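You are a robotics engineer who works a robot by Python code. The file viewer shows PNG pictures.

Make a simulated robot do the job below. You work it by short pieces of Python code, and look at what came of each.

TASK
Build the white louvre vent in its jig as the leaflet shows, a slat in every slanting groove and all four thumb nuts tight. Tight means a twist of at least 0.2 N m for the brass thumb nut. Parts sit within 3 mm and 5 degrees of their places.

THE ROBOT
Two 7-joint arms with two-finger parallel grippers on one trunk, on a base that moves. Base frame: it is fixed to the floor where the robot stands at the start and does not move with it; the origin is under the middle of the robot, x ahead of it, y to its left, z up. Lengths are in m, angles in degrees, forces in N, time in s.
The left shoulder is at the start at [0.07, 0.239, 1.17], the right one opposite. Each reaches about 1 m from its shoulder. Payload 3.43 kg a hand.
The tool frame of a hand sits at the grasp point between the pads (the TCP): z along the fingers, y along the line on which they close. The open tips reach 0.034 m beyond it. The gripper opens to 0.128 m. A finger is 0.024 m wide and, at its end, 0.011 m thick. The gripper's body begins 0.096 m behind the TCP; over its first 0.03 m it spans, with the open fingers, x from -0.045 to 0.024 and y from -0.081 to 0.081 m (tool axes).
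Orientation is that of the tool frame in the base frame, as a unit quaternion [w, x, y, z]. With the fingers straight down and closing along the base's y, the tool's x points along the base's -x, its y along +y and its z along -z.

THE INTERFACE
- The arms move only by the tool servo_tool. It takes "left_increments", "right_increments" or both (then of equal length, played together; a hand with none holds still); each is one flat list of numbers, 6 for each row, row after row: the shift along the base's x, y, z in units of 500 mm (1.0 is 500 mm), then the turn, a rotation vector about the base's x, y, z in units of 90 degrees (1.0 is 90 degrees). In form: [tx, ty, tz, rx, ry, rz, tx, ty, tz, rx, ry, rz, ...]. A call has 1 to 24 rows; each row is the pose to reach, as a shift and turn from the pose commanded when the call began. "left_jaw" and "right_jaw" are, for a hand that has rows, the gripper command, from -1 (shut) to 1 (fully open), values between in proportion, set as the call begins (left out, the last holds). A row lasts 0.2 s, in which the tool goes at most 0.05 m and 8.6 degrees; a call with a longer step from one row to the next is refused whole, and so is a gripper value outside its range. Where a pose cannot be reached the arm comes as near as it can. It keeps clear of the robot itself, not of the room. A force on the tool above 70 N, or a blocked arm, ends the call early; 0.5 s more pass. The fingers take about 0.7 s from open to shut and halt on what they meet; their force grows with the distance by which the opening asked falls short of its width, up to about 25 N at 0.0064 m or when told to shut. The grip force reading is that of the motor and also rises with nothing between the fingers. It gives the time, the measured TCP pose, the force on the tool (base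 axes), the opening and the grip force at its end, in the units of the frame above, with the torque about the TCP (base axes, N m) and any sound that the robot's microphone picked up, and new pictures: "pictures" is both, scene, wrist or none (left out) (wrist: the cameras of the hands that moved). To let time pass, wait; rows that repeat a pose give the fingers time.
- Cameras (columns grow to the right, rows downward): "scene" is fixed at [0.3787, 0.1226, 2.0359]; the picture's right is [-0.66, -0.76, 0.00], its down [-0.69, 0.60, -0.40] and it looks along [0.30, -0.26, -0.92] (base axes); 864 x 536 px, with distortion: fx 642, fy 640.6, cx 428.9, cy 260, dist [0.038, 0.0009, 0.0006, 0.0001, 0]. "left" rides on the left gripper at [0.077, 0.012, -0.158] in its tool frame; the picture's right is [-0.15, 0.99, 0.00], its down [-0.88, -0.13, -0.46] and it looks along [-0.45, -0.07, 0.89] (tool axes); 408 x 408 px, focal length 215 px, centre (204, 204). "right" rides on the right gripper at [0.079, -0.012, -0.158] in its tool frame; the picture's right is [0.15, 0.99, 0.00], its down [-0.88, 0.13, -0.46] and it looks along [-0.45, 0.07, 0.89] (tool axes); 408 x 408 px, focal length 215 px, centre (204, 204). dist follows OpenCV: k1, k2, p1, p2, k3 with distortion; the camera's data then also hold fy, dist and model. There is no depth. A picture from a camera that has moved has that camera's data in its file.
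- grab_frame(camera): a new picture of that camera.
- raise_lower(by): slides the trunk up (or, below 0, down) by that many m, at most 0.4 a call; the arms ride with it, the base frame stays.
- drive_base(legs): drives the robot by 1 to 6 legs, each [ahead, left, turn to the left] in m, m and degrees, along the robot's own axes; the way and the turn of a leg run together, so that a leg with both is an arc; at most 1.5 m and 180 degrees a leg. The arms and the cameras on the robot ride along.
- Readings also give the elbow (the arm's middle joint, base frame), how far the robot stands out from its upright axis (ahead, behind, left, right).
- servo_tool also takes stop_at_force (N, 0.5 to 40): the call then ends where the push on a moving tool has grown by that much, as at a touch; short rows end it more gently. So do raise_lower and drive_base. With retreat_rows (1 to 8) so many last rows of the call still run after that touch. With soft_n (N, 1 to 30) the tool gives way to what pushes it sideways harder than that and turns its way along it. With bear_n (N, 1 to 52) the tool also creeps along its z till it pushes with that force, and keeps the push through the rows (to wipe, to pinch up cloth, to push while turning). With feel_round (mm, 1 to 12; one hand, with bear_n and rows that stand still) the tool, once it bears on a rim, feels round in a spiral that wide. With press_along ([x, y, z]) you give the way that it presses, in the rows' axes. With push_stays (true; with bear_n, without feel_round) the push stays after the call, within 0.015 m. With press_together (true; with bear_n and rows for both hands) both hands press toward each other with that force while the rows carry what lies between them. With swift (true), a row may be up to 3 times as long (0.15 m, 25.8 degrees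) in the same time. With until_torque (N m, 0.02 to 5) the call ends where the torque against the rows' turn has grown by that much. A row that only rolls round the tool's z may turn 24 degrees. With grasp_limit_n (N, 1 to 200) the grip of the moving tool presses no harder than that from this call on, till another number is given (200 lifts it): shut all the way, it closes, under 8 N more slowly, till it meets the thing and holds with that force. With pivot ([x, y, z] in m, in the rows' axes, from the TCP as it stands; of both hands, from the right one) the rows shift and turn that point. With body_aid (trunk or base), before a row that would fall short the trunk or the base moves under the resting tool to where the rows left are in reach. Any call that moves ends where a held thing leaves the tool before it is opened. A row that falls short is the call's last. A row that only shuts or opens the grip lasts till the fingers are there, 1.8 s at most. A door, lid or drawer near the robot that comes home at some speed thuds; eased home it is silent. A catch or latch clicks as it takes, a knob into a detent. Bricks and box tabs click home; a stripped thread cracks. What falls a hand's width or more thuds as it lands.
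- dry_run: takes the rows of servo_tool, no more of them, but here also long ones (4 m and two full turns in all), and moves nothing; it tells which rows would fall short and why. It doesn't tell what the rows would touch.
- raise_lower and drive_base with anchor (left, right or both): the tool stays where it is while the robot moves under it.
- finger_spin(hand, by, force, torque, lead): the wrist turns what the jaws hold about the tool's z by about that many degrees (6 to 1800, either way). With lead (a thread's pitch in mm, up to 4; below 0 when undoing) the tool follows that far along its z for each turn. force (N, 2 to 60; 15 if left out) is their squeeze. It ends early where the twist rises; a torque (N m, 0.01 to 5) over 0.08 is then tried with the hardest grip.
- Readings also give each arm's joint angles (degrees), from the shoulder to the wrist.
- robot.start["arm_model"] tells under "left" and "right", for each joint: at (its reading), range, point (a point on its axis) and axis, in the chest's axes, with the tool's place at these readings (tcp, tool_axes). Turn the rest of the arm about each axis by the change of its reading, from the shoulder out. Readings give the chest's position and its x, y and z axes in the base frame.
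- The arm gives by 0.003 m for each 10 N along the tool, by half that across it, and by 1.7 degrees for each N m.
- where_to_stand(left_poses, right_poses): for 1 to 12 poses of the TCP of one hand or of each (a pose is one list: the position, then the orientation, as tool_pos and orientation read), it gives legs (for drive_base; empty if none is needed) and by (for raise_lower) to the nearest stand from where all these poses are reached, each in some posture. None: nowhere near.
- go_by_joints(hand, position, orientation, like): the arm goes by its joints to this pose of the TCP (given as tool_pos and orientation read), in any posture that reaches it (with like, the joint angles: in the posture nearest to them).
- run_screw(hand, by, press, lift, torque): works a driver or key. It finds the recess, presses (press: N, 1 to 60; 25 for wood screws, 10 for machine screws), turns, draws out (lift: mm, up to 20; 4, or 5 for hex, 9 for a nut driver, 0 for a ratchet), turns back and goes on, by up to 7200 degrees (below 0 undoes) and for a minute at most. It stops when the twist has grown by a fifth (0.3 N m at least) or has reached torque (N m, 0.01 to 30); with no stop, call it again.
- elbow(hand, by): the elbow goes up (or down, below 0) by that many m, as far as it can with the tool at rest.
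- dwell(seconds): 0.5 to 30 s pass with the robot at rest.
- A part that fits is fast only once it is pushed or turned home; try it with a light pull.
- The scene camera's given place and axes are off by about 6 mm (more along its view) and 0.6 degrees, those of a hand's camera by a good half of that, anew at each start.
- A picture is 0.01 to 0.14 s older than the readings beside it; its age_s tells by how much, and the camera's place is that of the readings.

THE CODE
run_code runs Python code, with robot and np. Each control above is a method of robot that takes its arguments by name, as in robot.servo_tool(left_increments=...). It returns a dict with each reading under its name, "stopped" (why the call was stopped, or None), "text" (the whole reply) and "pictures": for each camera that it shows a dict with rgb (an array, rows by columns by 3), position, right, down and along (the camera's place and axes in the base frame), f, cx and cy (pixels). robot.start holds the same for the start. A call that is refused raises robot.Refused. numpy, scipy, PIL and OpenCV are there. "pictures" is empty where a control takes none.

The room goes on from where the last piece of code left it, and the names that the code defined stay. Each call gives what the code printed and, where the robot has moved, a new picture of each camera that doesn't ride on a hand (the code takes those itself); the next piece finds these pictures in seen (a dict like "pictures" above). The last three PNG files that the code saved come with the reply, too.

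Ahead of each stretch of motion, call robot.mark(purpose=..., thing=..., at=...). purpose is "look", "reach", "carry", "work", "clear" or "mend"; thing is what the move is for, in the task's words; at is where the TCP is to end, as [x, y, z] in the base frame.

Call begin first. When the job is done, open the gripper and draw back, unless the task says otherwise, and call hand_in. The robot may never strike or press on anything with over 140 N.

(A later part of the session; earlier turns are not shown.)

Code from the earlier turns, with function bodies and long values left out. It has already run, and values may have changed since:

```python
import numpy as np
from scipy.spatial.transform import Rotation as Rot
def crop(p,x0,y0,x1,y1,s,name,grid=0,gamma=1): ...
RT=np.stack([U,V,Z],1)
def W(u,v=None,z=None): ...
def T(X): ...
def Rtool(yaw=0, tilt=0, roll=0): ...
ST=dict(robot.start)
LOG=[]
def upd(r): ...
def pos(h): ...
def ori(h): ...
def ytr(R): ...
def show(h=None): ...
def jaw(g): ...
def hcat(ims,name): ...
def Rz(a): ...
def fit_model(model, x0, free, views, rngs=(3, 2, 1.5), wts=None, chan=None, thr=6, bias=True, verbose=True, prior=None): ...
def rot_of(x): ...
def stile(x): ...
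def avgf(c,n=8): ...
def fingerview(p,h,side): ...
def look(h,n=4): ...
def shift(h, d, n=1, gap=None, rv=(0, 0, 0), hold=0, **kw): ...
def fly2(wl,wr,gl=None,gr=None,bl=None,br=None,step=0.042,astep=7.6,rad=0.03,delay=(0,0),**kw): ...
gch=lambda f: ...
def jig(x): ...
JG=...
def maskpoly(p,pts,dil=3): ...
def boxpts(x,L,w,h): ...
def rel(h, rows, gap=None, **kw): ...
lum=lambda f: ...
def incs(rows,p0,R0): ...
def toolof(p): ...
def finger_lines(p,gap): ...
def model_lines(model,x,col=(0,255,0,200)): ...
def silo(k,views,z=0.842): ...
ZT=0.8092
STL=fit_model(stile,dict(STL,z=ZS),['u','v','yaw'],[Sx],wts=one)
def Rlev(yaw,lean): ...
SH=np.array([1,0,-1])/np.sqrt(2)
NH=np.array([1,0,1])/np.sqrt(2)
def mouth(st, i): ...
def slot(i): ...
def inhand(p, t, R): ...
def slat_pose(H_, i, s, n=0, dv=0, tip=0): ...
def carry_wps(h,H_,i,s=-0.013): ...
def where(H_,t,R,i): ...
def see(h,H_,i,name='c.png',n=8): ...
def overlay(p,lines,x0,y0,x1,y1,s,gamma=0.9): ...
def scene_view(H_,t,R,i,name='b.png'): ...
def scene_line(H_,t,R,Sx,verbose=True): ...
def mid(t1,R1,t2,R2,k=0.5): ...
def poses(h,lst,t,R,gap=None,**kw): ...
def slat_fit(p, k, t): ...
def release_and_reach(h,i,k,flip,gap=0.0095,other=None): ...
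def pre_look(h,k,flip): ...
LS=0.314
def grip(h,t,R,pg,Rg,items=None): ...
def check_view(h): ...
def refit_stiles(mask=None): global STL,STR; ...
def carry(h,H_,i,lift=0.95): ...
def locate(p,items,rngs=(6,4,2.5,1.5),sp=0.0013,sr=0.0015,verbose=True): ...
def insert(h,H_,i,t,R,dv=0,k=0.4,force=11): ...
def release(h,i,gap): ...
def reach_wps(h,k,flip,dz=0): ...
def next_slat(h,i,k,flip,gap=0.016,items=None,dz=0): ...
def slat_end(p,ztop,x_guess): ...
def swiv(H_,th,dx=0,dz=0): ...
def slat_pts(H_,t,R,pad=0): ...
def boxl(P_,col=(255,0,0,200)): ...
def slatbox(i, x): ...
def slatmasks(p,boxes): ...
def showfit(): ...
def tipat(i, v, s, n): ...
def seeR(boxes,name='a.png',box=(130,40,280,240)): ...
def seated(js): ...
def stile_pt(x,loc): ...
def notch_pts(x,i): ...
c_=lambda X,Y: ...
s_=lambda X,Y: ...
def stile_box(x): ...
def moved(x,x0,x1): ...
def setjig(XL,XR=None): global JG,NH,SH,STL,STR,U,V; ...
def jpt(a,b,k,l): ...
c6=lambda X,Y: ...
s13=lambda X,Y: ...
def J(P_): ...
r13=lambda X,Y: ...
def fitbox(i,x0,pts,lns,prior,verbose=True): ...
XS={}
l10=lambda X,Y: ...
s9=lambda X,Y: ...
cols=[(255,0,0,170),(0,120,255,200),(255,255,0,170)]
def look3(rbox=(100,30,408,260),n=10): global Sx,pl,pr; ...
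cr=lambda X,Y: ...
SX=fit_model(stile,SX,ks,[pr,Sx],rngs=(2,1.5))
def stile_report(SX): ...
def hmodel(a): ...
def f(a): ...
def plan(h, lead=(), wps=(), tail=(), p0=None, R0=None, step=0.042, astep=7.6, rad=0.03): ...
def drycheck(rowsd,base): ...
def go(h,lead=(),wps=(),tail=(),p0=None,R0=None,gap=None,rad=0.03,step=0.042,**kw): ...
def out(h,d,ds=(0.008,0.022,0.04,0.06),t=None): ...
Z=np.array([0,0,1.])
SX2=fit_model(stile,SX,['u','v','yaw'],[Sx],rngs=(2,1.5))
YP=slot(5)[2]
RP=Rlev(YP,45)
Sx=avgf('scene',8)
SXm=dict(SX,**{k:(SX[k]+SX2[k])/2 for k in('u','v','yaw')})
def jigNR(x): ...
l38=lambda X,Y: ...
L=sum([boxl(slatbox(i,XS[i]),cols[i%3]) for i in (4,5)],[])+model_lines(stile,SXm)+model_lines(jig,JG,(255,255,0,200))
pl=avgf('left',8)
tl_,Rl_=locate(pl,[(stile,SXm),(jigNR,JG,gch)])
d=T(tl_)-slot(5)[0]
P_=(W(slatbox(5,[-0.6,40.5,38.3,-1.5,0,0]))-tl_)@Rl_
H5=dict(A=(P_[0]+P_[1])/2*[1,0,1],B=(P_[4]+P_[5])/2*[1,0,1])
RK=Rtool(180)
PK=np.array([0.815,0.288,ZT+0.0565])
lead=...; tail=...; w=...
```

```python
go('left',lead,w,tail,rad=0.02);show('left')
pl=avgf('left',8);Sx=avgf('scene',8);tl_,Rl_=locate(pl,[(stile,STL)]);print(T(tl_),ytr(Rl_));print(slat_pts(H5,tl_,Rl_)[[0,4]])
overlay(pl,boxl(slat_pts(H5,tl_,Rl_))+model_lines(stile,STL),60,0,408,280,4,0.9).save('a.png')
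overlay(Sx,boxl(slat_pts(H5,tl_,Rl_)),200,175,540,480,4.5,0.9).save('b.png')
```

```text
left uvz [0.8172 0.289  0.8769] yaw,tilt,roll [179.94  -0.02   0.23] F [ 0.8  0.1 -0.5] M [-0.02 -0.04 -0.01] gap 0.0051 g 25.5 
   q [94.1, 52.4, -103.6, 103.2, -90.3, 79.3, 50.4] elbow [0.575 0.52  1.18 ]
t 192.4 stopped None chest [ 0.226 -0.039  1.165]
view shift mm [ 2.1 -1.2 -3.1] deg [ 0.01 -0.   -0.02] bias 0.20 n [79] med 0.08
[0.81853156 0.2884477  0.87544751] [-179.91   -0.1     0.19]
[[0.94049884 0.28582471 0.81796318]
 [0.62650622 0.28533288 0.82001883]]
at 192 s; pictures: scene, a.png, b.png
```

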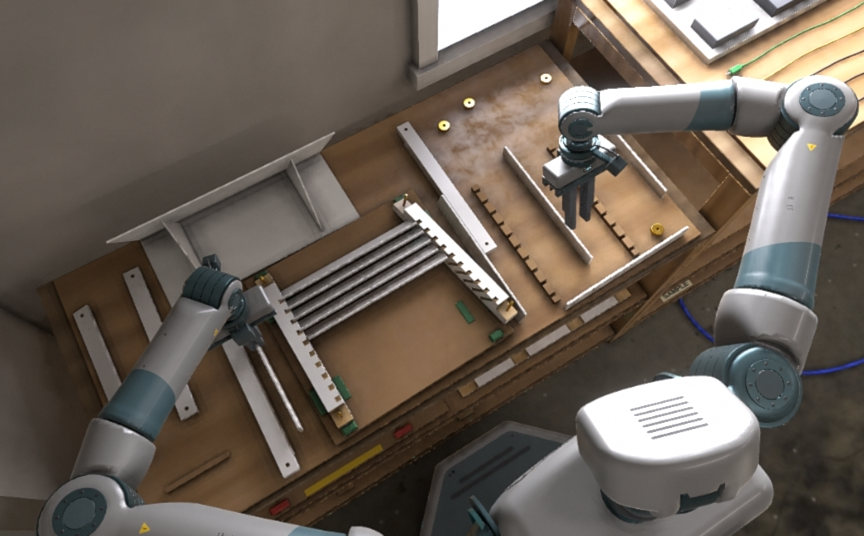

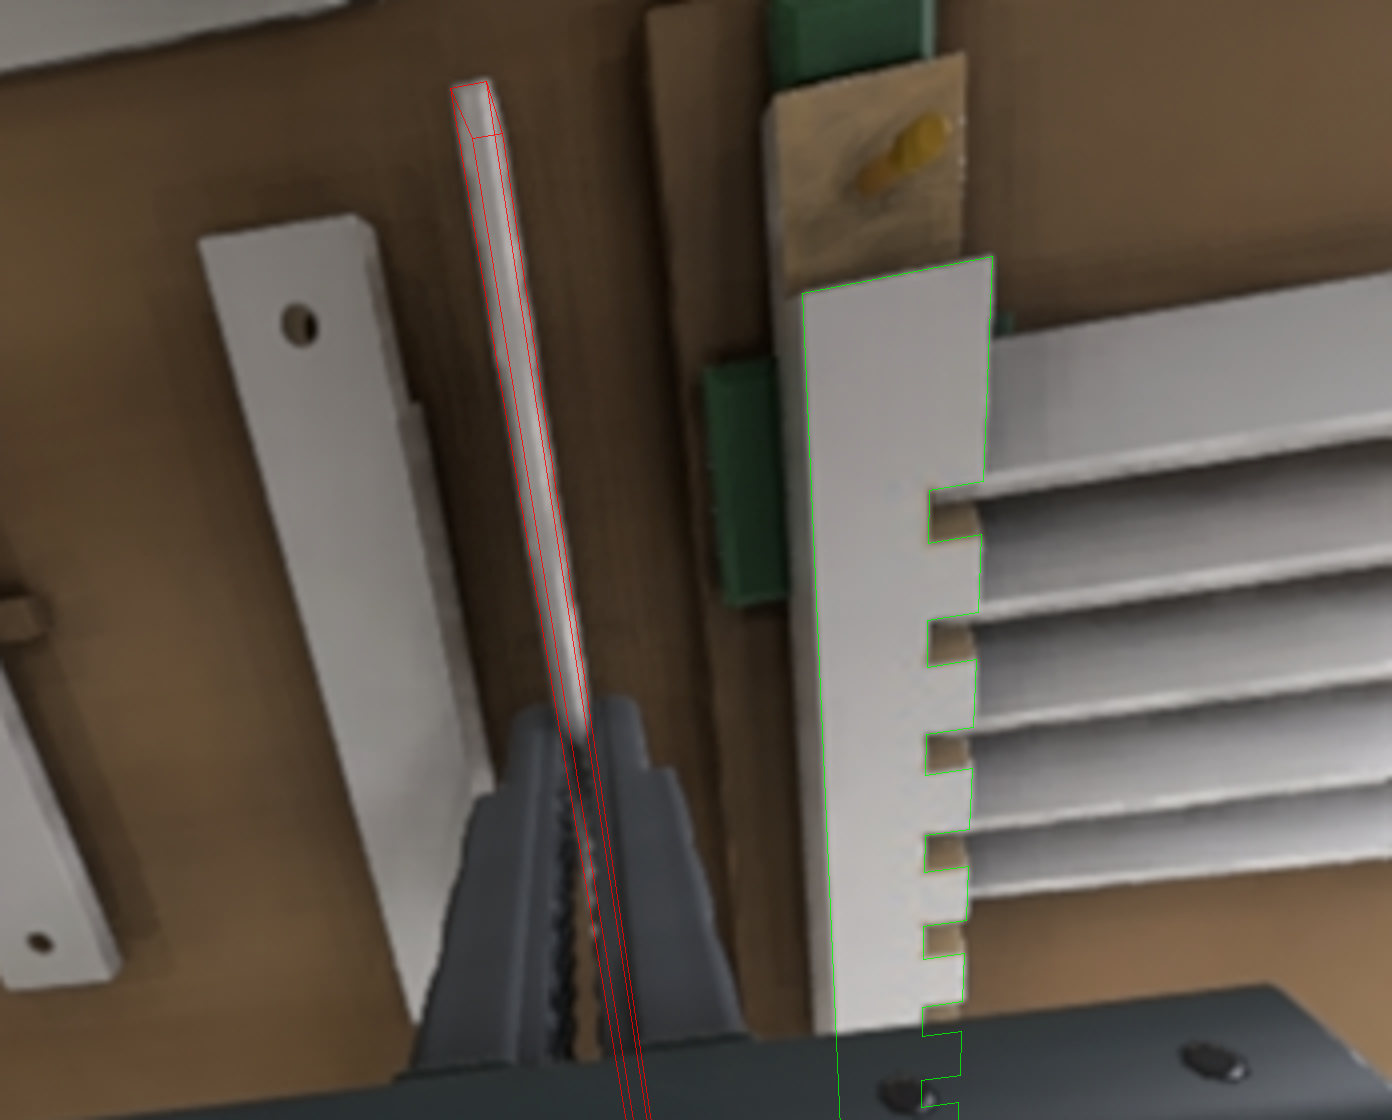

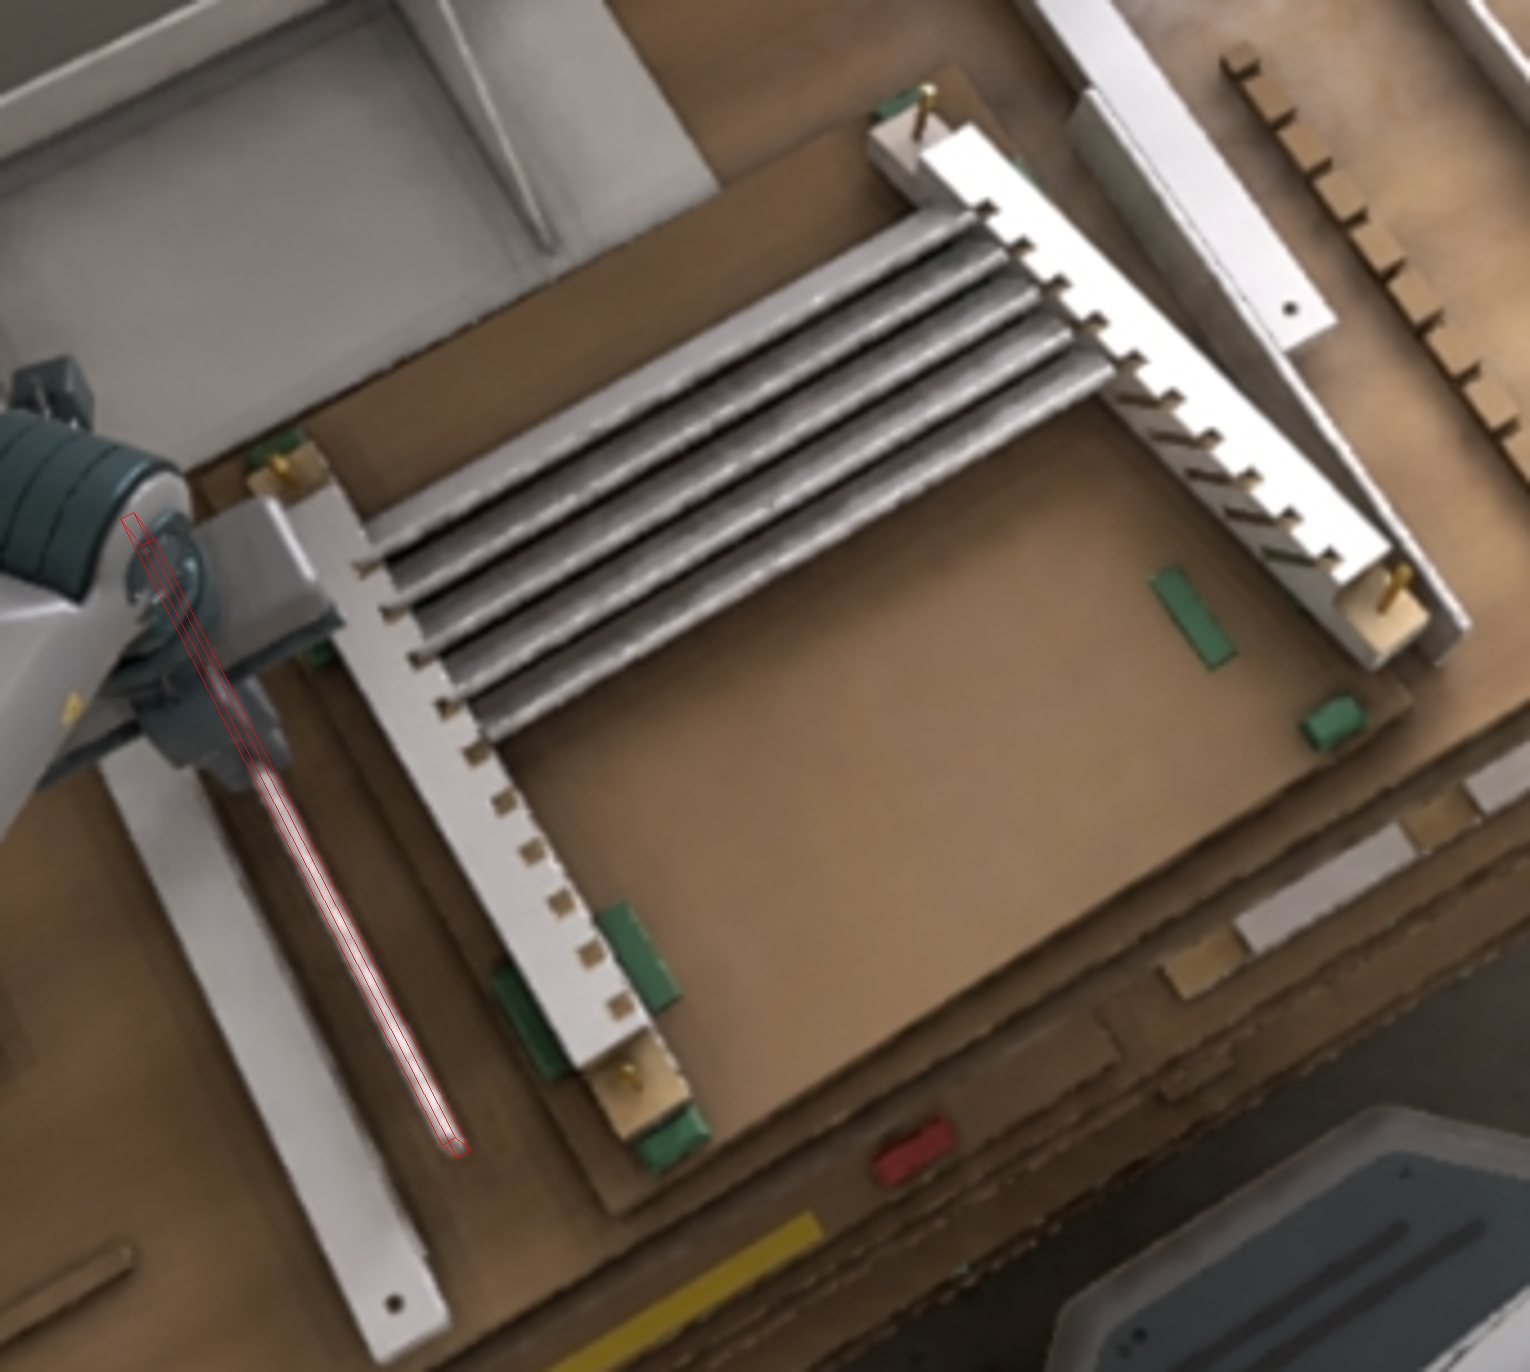

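```python
rel('left',[(-Z*d,(0,0,0)) for d in(0.004,0.007,0.0085,0.01,0.011,0.012,0.013,0.014)],stop_at_force=7);show('left')
```

```text
left uvz [0.8153 0.2871 0.8637] yaw,tilt,roll [-179.94    0.09    0.24] F [-0.3  0.2 -1.2] M [ 0.   -0.01 -0.01] gap 0.0051 g 25.3 
   q [92.7, 52.2, -103.8, 103.2, -91.4, 78.2, 50.8] elbow [0.575 0.522 1.172]
t 194.4 stopped None chest [ 0.226 -0.039  1.165]
at 194 s; pictures: scene
```

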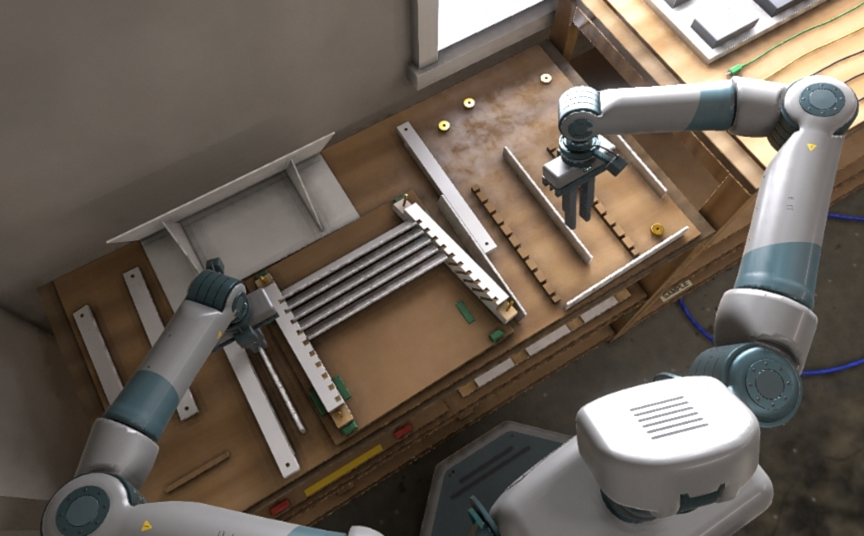

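```python
rel('left',[(-Z*d,(0,0,0)) for d in(0.001,0.002,0.003,0.004,0.005,0.006,0.007)],stop_at_force=7);show('left')
```

```text
>> ["stopped in row 7 (left hand): the force on the tool changed by as much as was asked; the commanded pose now lies on the row's line, as far along as the tool got"]
left uvz [0.8159 0.287  0.8609] yaw,tilt,roll [-179.82    0.67    0.17] F [ 0.6 -1.2  0.2] M [-0.    0.02 -0.01] gap 0.0051 g 25.0 
   q [92.4, 52.4, -103.8, 103.5, -92.2, 77.7, 51.2] elbow [0.577 0.519 1.167]
t 196.4 stopped stopped in row 7 (left hand): the force on the tool changed by as much as was asked; the commanded pose now lies on the row's line, as far along as the tool got chest [ 0.225 -0.039  1.165]
at 196 s; pictures: scene
```

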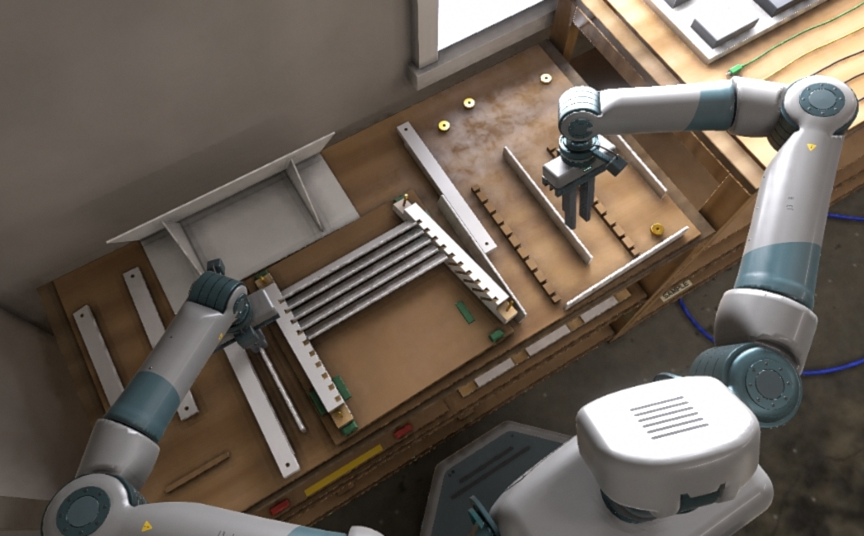

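```python
robot.mark(purpose='clear',thing='slat 6',at=list(W(T(pos('left'))+0.06*Z)))
shift('left',(0,0,0),gap=0.018);show('left')
def RB(rv): return Rot.from_rotvec(W(np.radians(np.array(rv,float)))).as_matrix()
R4_=RB(-NH*3.7)@RP;z4=T(R4_[:,2])
P4=slatbox(4,XS[4]);tA=(P4[2]+P4[3])/2;tB=(P4[6]+P4[7])/2;G4=tA+(tB-tA)*0.118/LS
g4=lambda depth,n=0:G4+z4*(depth-0.034)+n*NH
lead=out('left',Z,(0.008,0.024,0.048,0.075));top=lead[-1][0]+[0,-0.01,0.025];end=g4(-0.035,0.035);w=[(top,None)]
for k in(0.25,0.5,0.75):w.append((top+(end-top)*k+[0.02*np.sin(np.pi*k),0,0.02*np.sin(np.pi*k)],Rlev(180+(YP-180)*k,45*k)))
w+=[(end,R4_),(g4(-0.03,0.006),R4_)]
robot.mark(purpose='mend',thing='slat 5, in the way of the stile',at=list(W(g4(0.012))))
go('left',lead,w,[(g4(d),R4_) for d in(-0.024,-0.017,-0.012)],rad=0.02);show('left')
pl=avgf('left',10);Sx=avgf('scene',8);slatmasks(pl,[slatbox(i,XS[i]) for i in range(5)])
tl_,Rl_=locate(pl,[(stile,SXm),(jigNR,JG,gch)]);print(T(tl_),ytr(Rl_),g4(-0.012))
L=sum([boxl(slatbox(i,XS[i]),cols[i%3]) for i in (4,)],[])+model_lines(stile,SXm)+model_lines(jig,JG,(255,255,0,200))
hcat([overlay(pl,L,80,0,330,240,3.8,0.9),overlay(pl,[],80,0,330,240,3.8,0.9)],'a.png')
```

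```text
left uvz [0.816  0.287  0.8609] yaw,tilt,roll [-179.82   -0.01    0.11] F [-0.2 -0.5 -0.8] M [-0.01 -0.01  0.01] gap 0.018 g 0.0 
   q [92.3, 52.1, -103.7, 102.8, -91.4, 78.1, 50.7] elbow [0.578 0.522 1.169]
t 196.9 stopped None chest [ 0.226 -0.039  1.165]
left uvz [0.7375 0.0074 0.8979] yaw,tilt,roll [87.88 44.88 -4.16] F [-0.3 -0.5 -0.7] M [ 0.   -0.01  0.03] gap 0.018 g 0.0 
   q [96.7, 16.8, -117.8, 138.3, -144.3, 93.1, 39.1] elbow [0.708 0.3   1.2  ]
t 202.2 stopped None chest [ 0.226 -0.041  1.164]
view shift mm [-1.8 -1.   3. ] deg [ 0.52  0.1  -0.26] bias 0.46 n [66, 25] med 0.11
[0.73546577 0.00733561 0.90019746] [87.6  44.74 -3.75] [0.73741042 0.00831574 0.89702004]
at 202 s; pictures: scene, a.png
```

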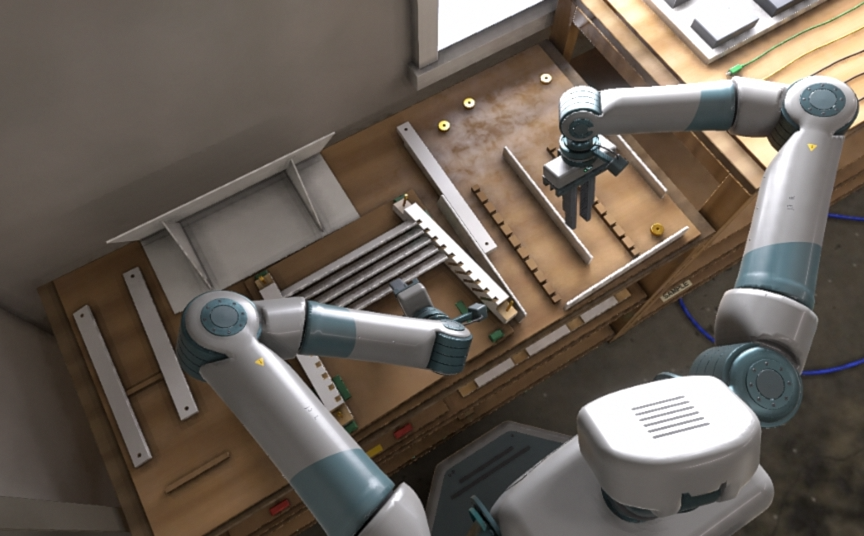

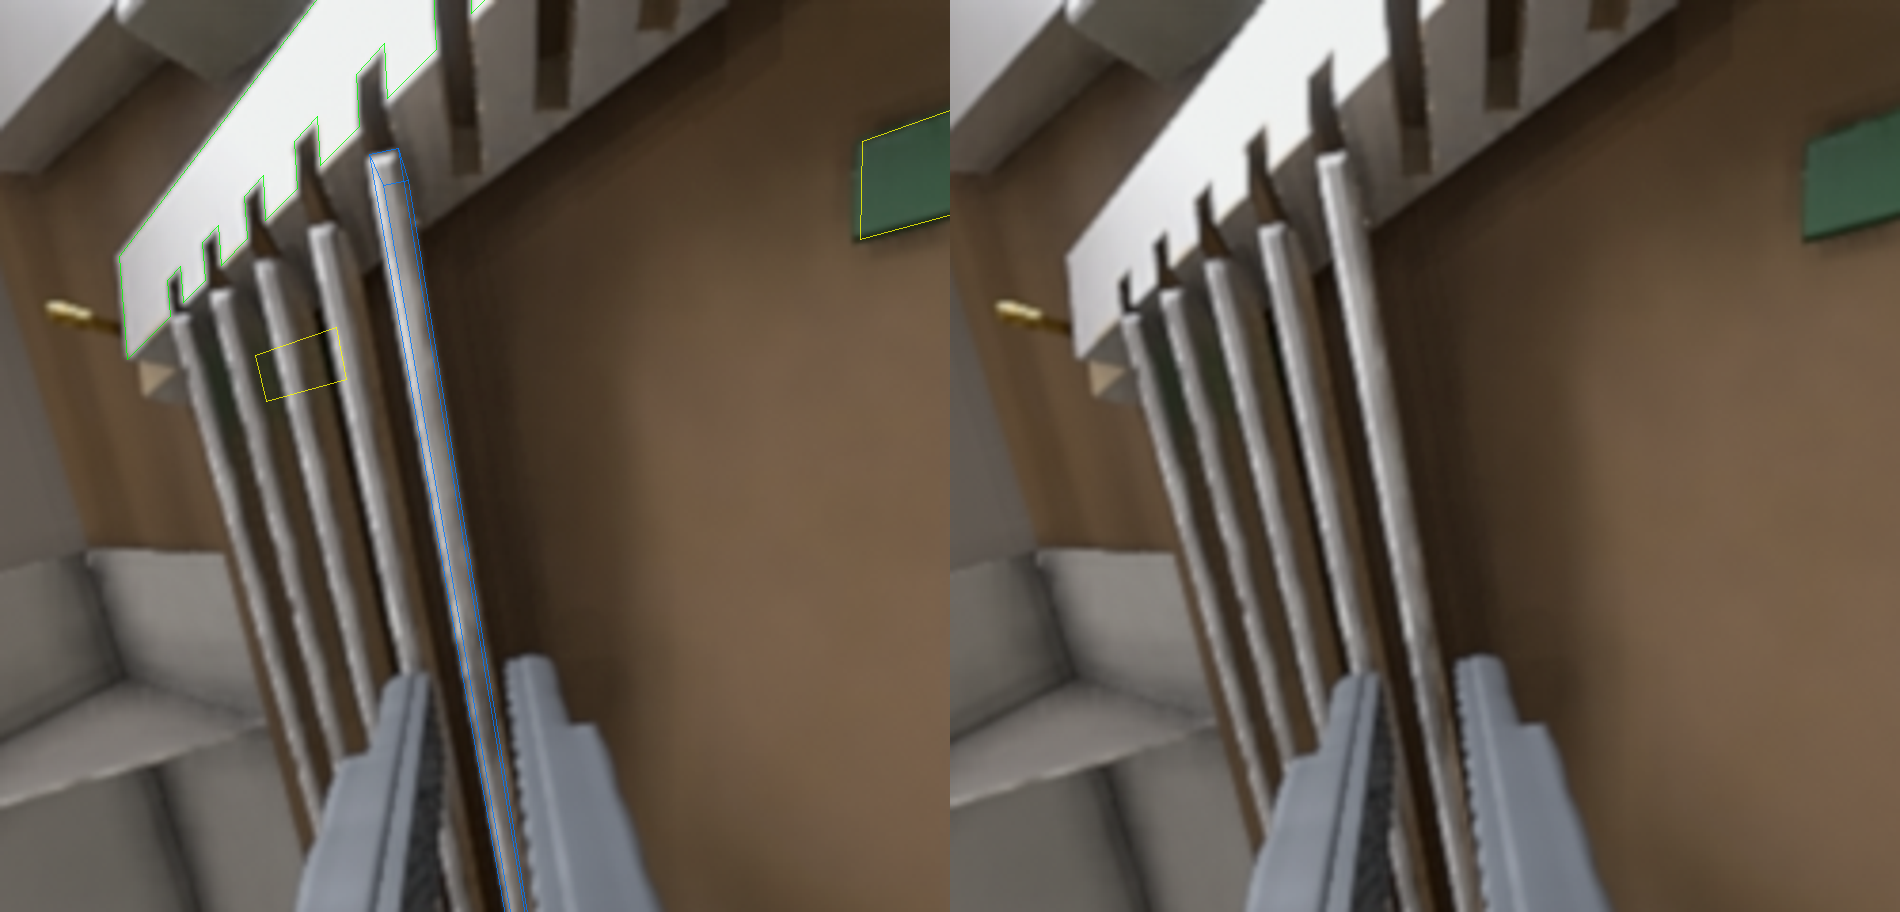

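```python
rel('left',[(z4*d-0.0009*NH*min(1,d/0.008),(0,0,0)) for d in(0.004,0.01,0.016,0.021,0.024)],gap=0.0125,stop_at_force=4);show('left')
shift('left',(0,0,0),gap=0);show('left')
pl=avgf('left',8);slatmasks(pl,[slatbox(i,XS[i]) for i in range(5)])
tl_,Rl_=locate(pl,[(stile,SXm),(jigNR,JG,gch)]);print(T(tl_),ytr(Rl_))
P_=(W(slatbox(4,XS[4]))-tl_)@Rl_;print(P_.round(4))
H4=dict(A=(P_[0]+P_[1])/2*[1,0,1],B=(P_[4]+P_[5])/2*[1,0,1])
hcat([overlay(pl,boxl(slat_pts(H4,tl_,Rl_))+model_lines(stile,SXm),80,0,330,240,3.8,0.9),overlay(pl,[],80,0,330,240,3.8,0.9)],'a.png')
```

```text
left uvz [0.7535 0.0072 0.8805] yaw,tilt,roll [87.87 44.83 -3.99] F [-0.7  0.3 -0.2] M [-0.02 -0.03  0.02] gap 0.0129 g 0.1 
   q [95.2, 17.6, -119.1, 135.1, -146.6, 90.5, 37.3] elbow [0.705 0.302 1.191]
t 204.5 stopped None chest [ 0.226 -0.041  1.164]
left uvz [0.754  0.0072 0.8809] yaw,tilt,roll [87.95 44.78 -4.22] F [0.2 0.  1. ] M [-0.18 -0.    0.18] gap 0.0049 g 24.8 
   q [95.2, 17.6, -119.0, 135.1, -146.6, 90.5, 37.4] elbow [0.707 0.304 1.188]
t 205.0 stopped None chest [ 0.226 -0.041  1.164]
view shift mm [-1.3 -0.8  3. ] deg [ 0.76  0.11 -0.38] bias 0.64 n [60, 18] med 0.11
[0.75110129 0.00810696 0.8846043 ] [87.89 44.72 -3.48]
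[[ 0.119  -0.0038  0.0599]
 [ 0.119   0.0022  0.06  ]
 [ 0.1188 -0.0036  0.0269]
 [ 0.1189  0.0024  0.027 ]
 [-0.195  -0.0002  0.0615]
 [-0.1949  0.0058  0.0616]
 [-0.1952 -0.      0.0285]
 [-0.1951  0.006   0.0286]]
at 205 s; pictures: scene, a.png
```

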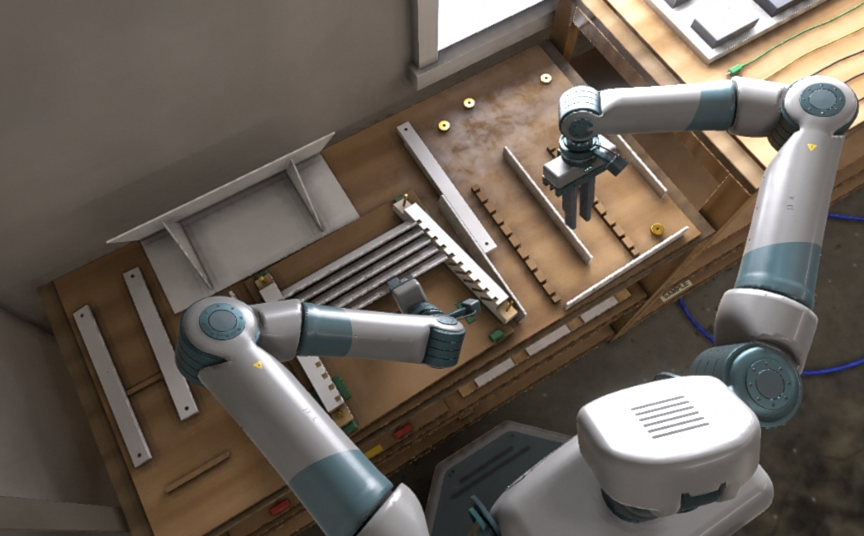

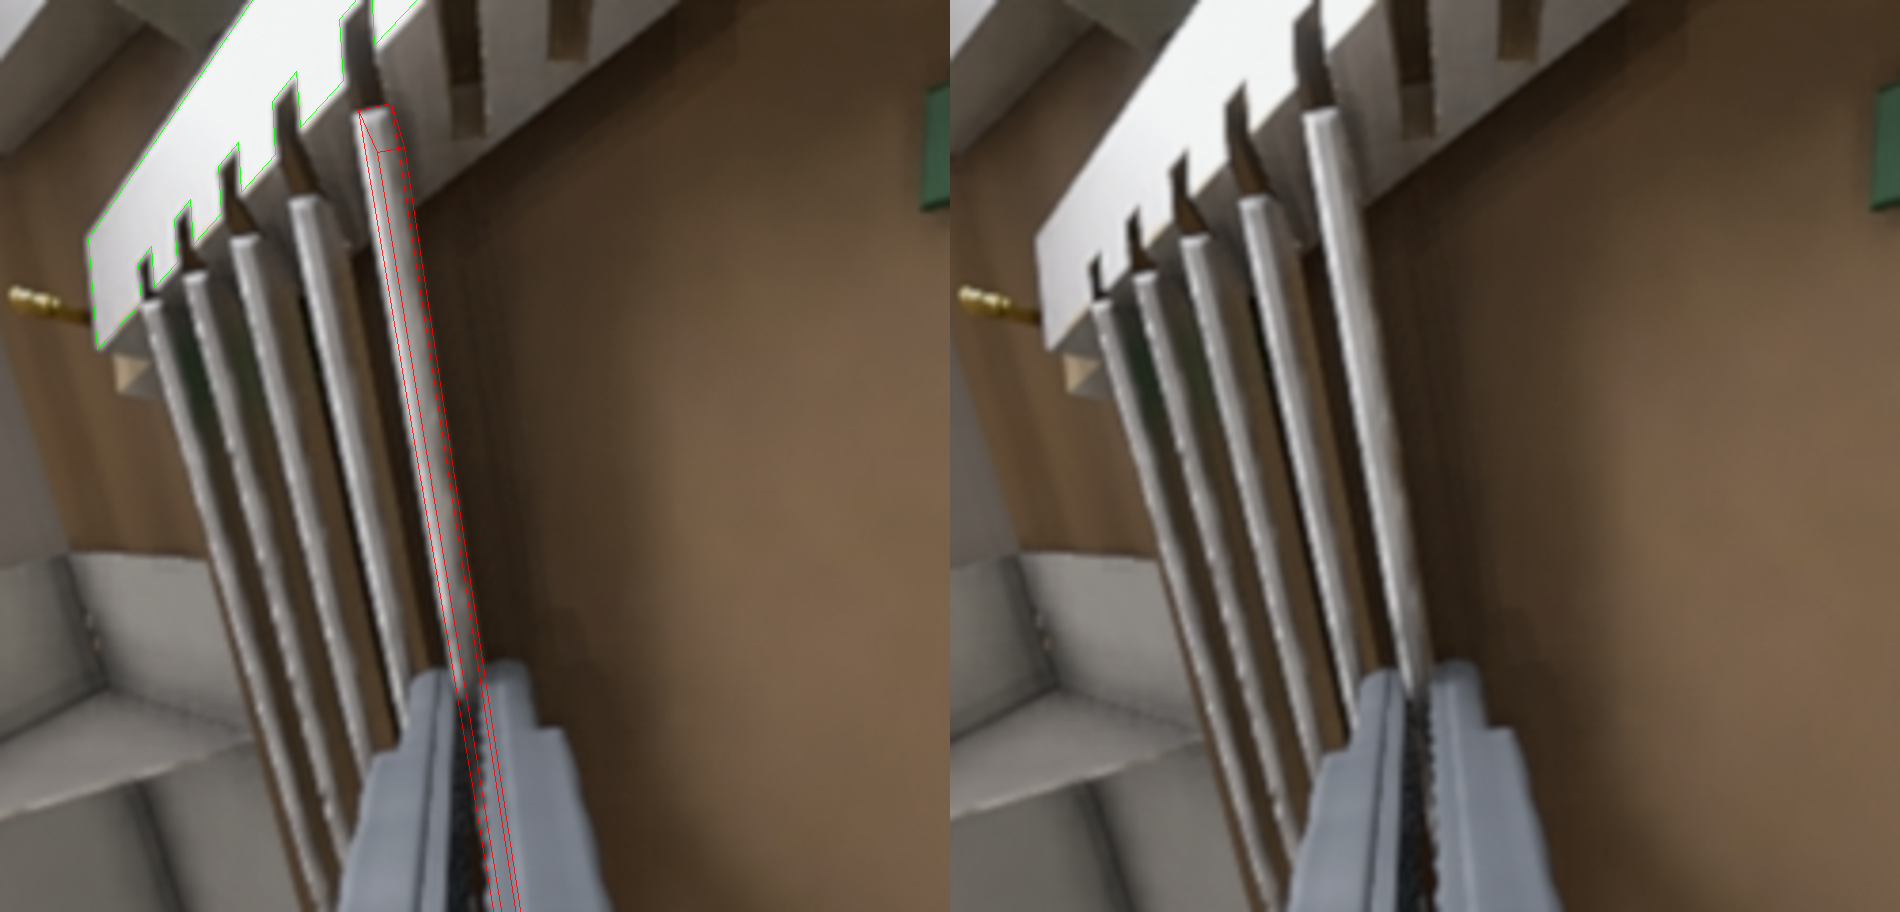

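```python
rel('left',[(-SH*d+NH*(0.0007+0.04*d),-SH*0.3) for d in(0.001,0.004,0.009,0.016,0.024,0.033,0.042,0.048)],stop_at_force=5);show('left')
pl=avgf('left',8);Sx=avgf('scene',10)
overlay(pl,[],80,0,330,240,4.5,0.9).save('a.png');crop(Sx,340,175,540,345,7,'b.png');
```

```text
left uvz [0.721  0.0067 0.9152] yaw,tilt,roll [88.25 44.79 -3.93] F [ 0.4 -0.3 -0.7] M [-0.05 -0.01  0.01] gap 0.0049 g 24.9 
   q [97.7, 15.8, -115.8, 141.1, -141.3, 95.9, 40.8] elbow [0.709 0.287 1.209]
t 207.8 stopped None chest [ 0.226 -0.041  1.167]
at 208 s; pictures: scene, a.png, b.png
```

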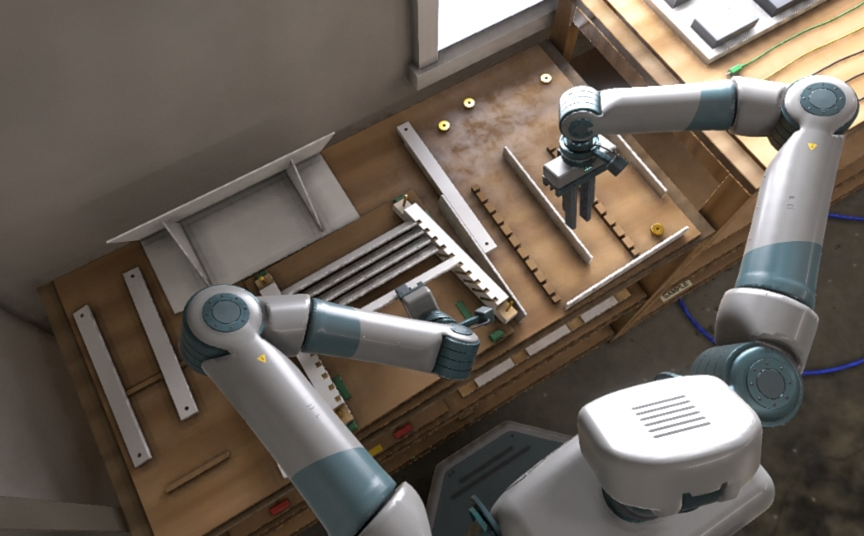

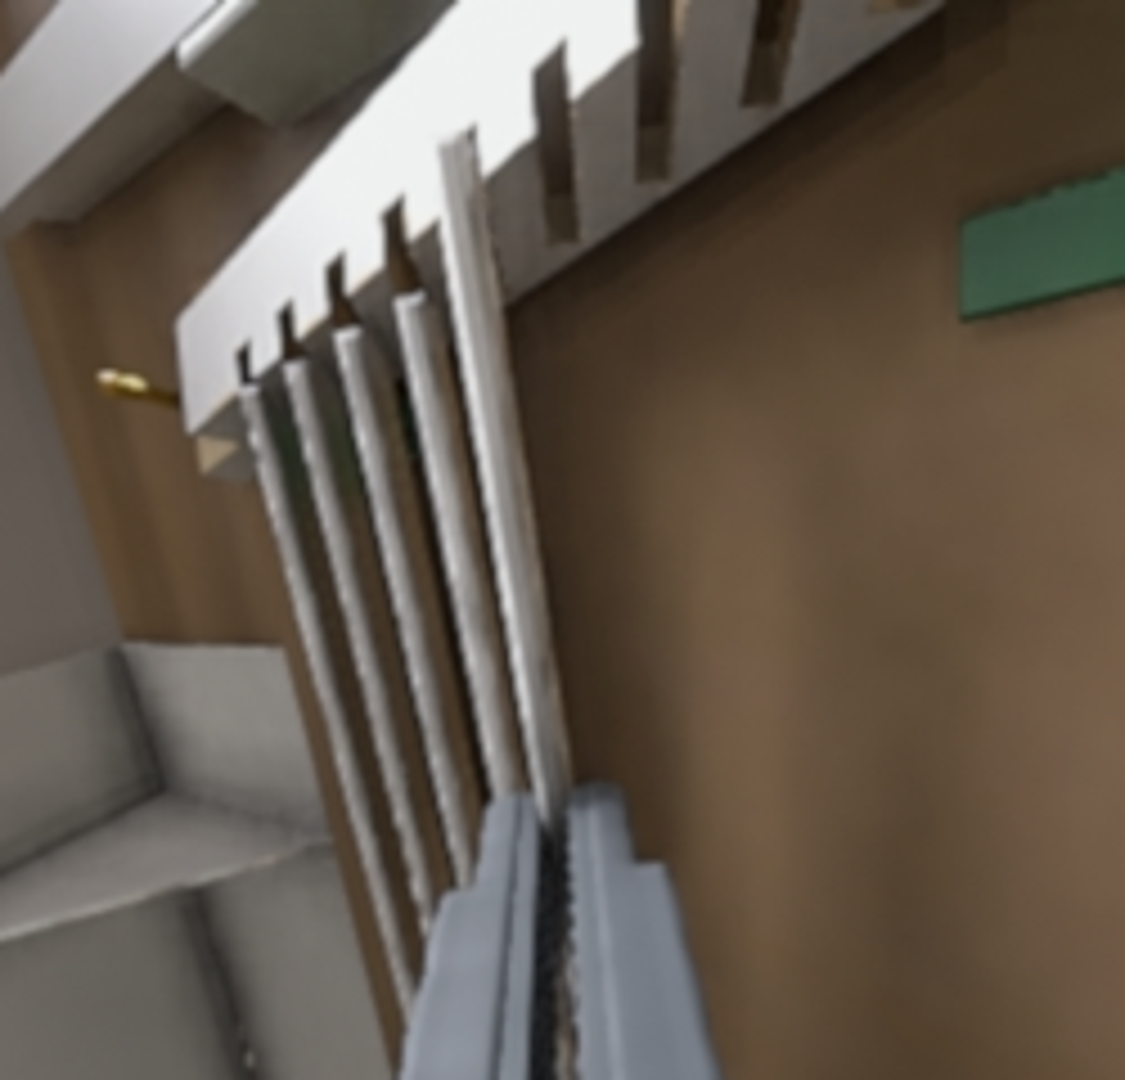

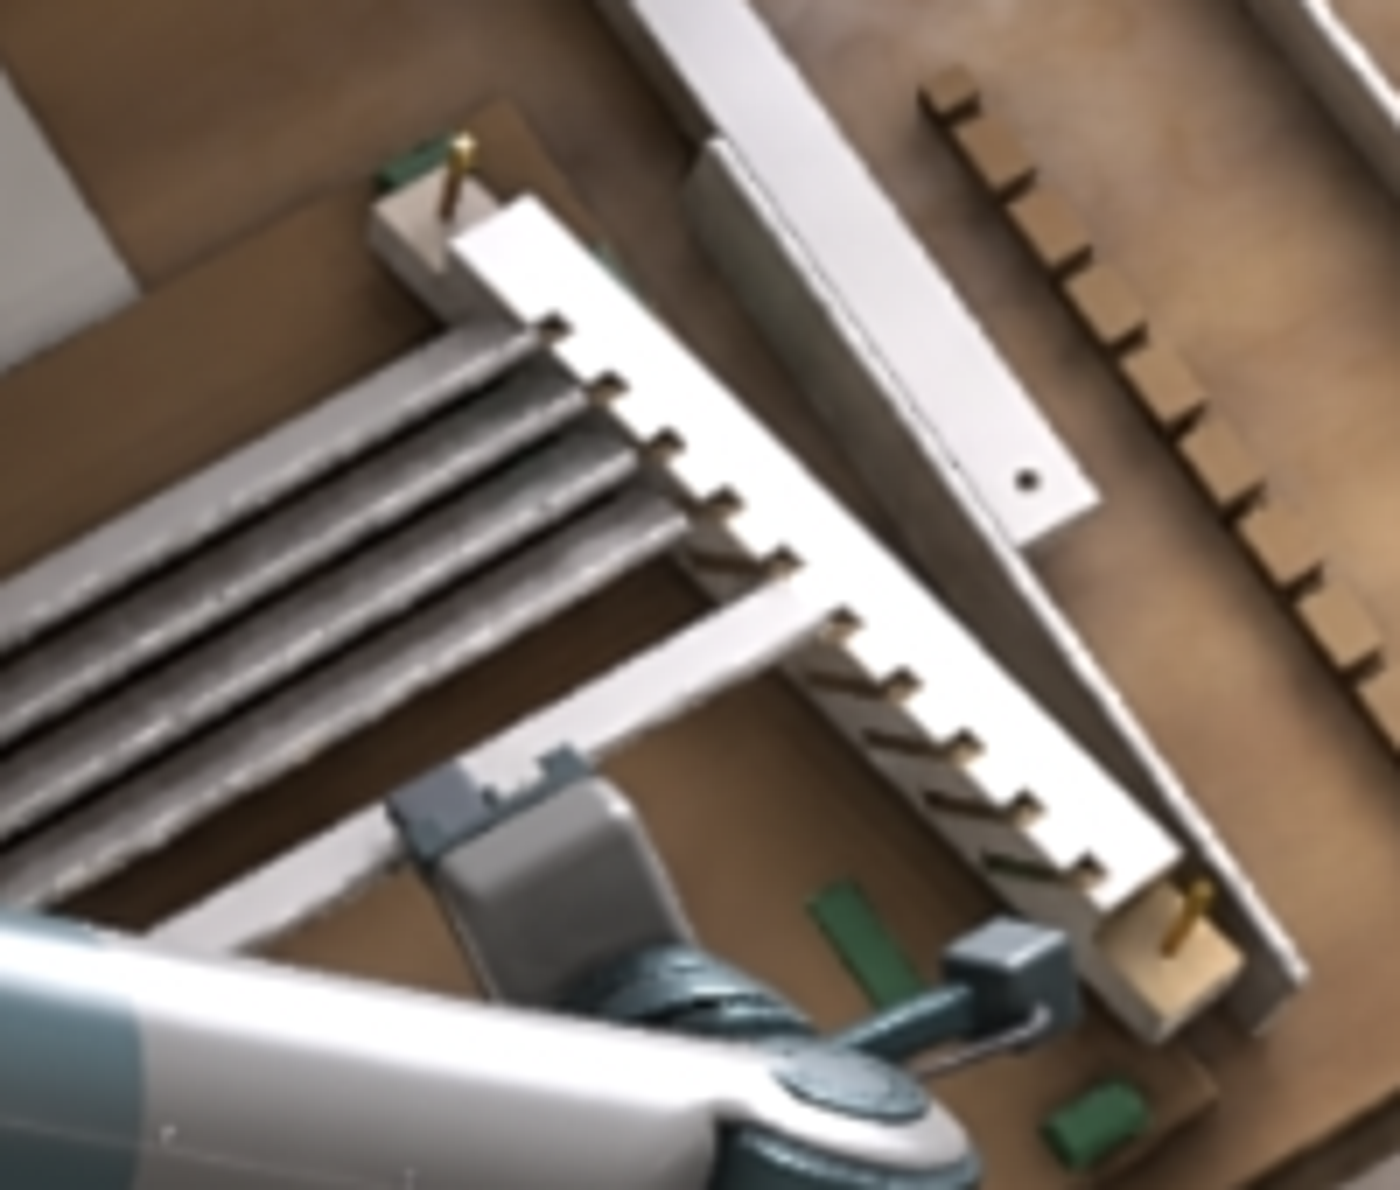

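```python
def go2(L,Rr,gl=None,gr=None,delay=(0,0),bl=None,br=None,rad=0.025,**kw):
    base={'left':bl or (pos('left'),ori('left')),'right':br or (pos('right'),ori('right'))}
    rows={h:[base[h]]*dl+plan(h,*w,*base[h],rad=rad) for h,w,dl in (('left',L,delay[0]),('right',Rr,delay[1]))}
    n=max(len(r) for r in rows.values())
    for h in rows: rows[h]+=[rows[h][-1]]*(n-len(rows[h]))
    drycheck(rows,base);k=int(np.ceil(n/24));sz=int(np.ceil(n/k))
    for i in range(0,n,sz):
        a={h+'_increments':incs(rows[h][i:i+sz],*base[h]) for h in rows}
        if i==0:
            if gl is not None:a['left_jaw']=jaw(gl)
            if gr is not None:a['right_jaw']=jaw(gr)
        a.update(kw);r=upd(robot.servo_tool(**a));LOG.append(('both',r['text']))
        if r['stopped']:break
        base={h:rows[h][min(i+sz,n)-1] for h in rows}
    return r
def stile_grip(x,h=0.014,along=0.04): return stile_pt(x,(along,0,h)),RT@rot_of(x)@np.diag([1,-1,-1.])
Sx['mask']=np.zeros(Sx['rgb'].shape[:2],bool)
SX3=fit_model(stile,SX,['u','v','yaw'],[Sx],rngs=(2,1.5))
Pg,Rg=stile_grip(SXm);print(Pg,ytr(Rg))
t_=T(pos('left'))
Lw=([(t_+[0,0.002,0.012],None),(t_+[0.004,0.008,0.03],None)],[(t_+[0.02,0.04,0.055],None),(np.array([0.79,0.16,0.975]),Rlev(90,32))],[])
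Rw=([],[(np.array([0.72,-0.27,0.965]),mid(t_,ori('right'),t_,Rg,0.6)[1]),(stile_grip(SXm,0.085)[0],Rg)],[(stile_grip(SXm,h)[0],Rg) for h in(0.066,0.054,0.048)])
robot.mark(purpose='mend',thing='right stile, back into the jig',at=list(W(Pg)))
go2(Lw,Rw,gr=0.046,delay=(0,2));show()
pr=avgf('right',12);Sx=avgf('scene',12)
overlay(pr,model_lines(stile,SXm)+stile_box(SXm)+model_lines(jig,JG,(255,255,0,200)),0,0,408,300,4,0.9).save('a.png')
```

```text
{'u': 0.7727, 'v': -0.1324, 'yaw': 190.2} bias [0.31] n [142] med 0.12
[ 0.73430662 -0.14405644  0.87945612] [ 9.7  -3.1  17.07]
left uvz [0.7897 0.1592 0.9749] yaw,tilt,roll [90.24 32.15 -0.01] F [-0.3  0.1 -0.6] M [-0.02  0.04 -0.01] gap 0.0049 g 24.5 
   q [112.4, 43.8, -116.3, 133.6, -119.5, 72.0, 6.2] elbow [0.601 0.476 1.279]
right uvz [ 0.7369 -0.1529  0.9122] yaw,tilt,roll [ 9.58 -3.14 16.97] F [-0.1  0.4  0.3] M [ 0.    0.04 -0.01] gap 0.0461 g 0.1 
   q [96.2, 41.3, -102.9, 117.9, 97.6, -64.5, 63.9] elbow [ 0.633 -0.535  1.199]
t 210.9 stopped None chest [ 0.225 -0.039  1.168]
at 211 s; pictures: scene, a.png
```

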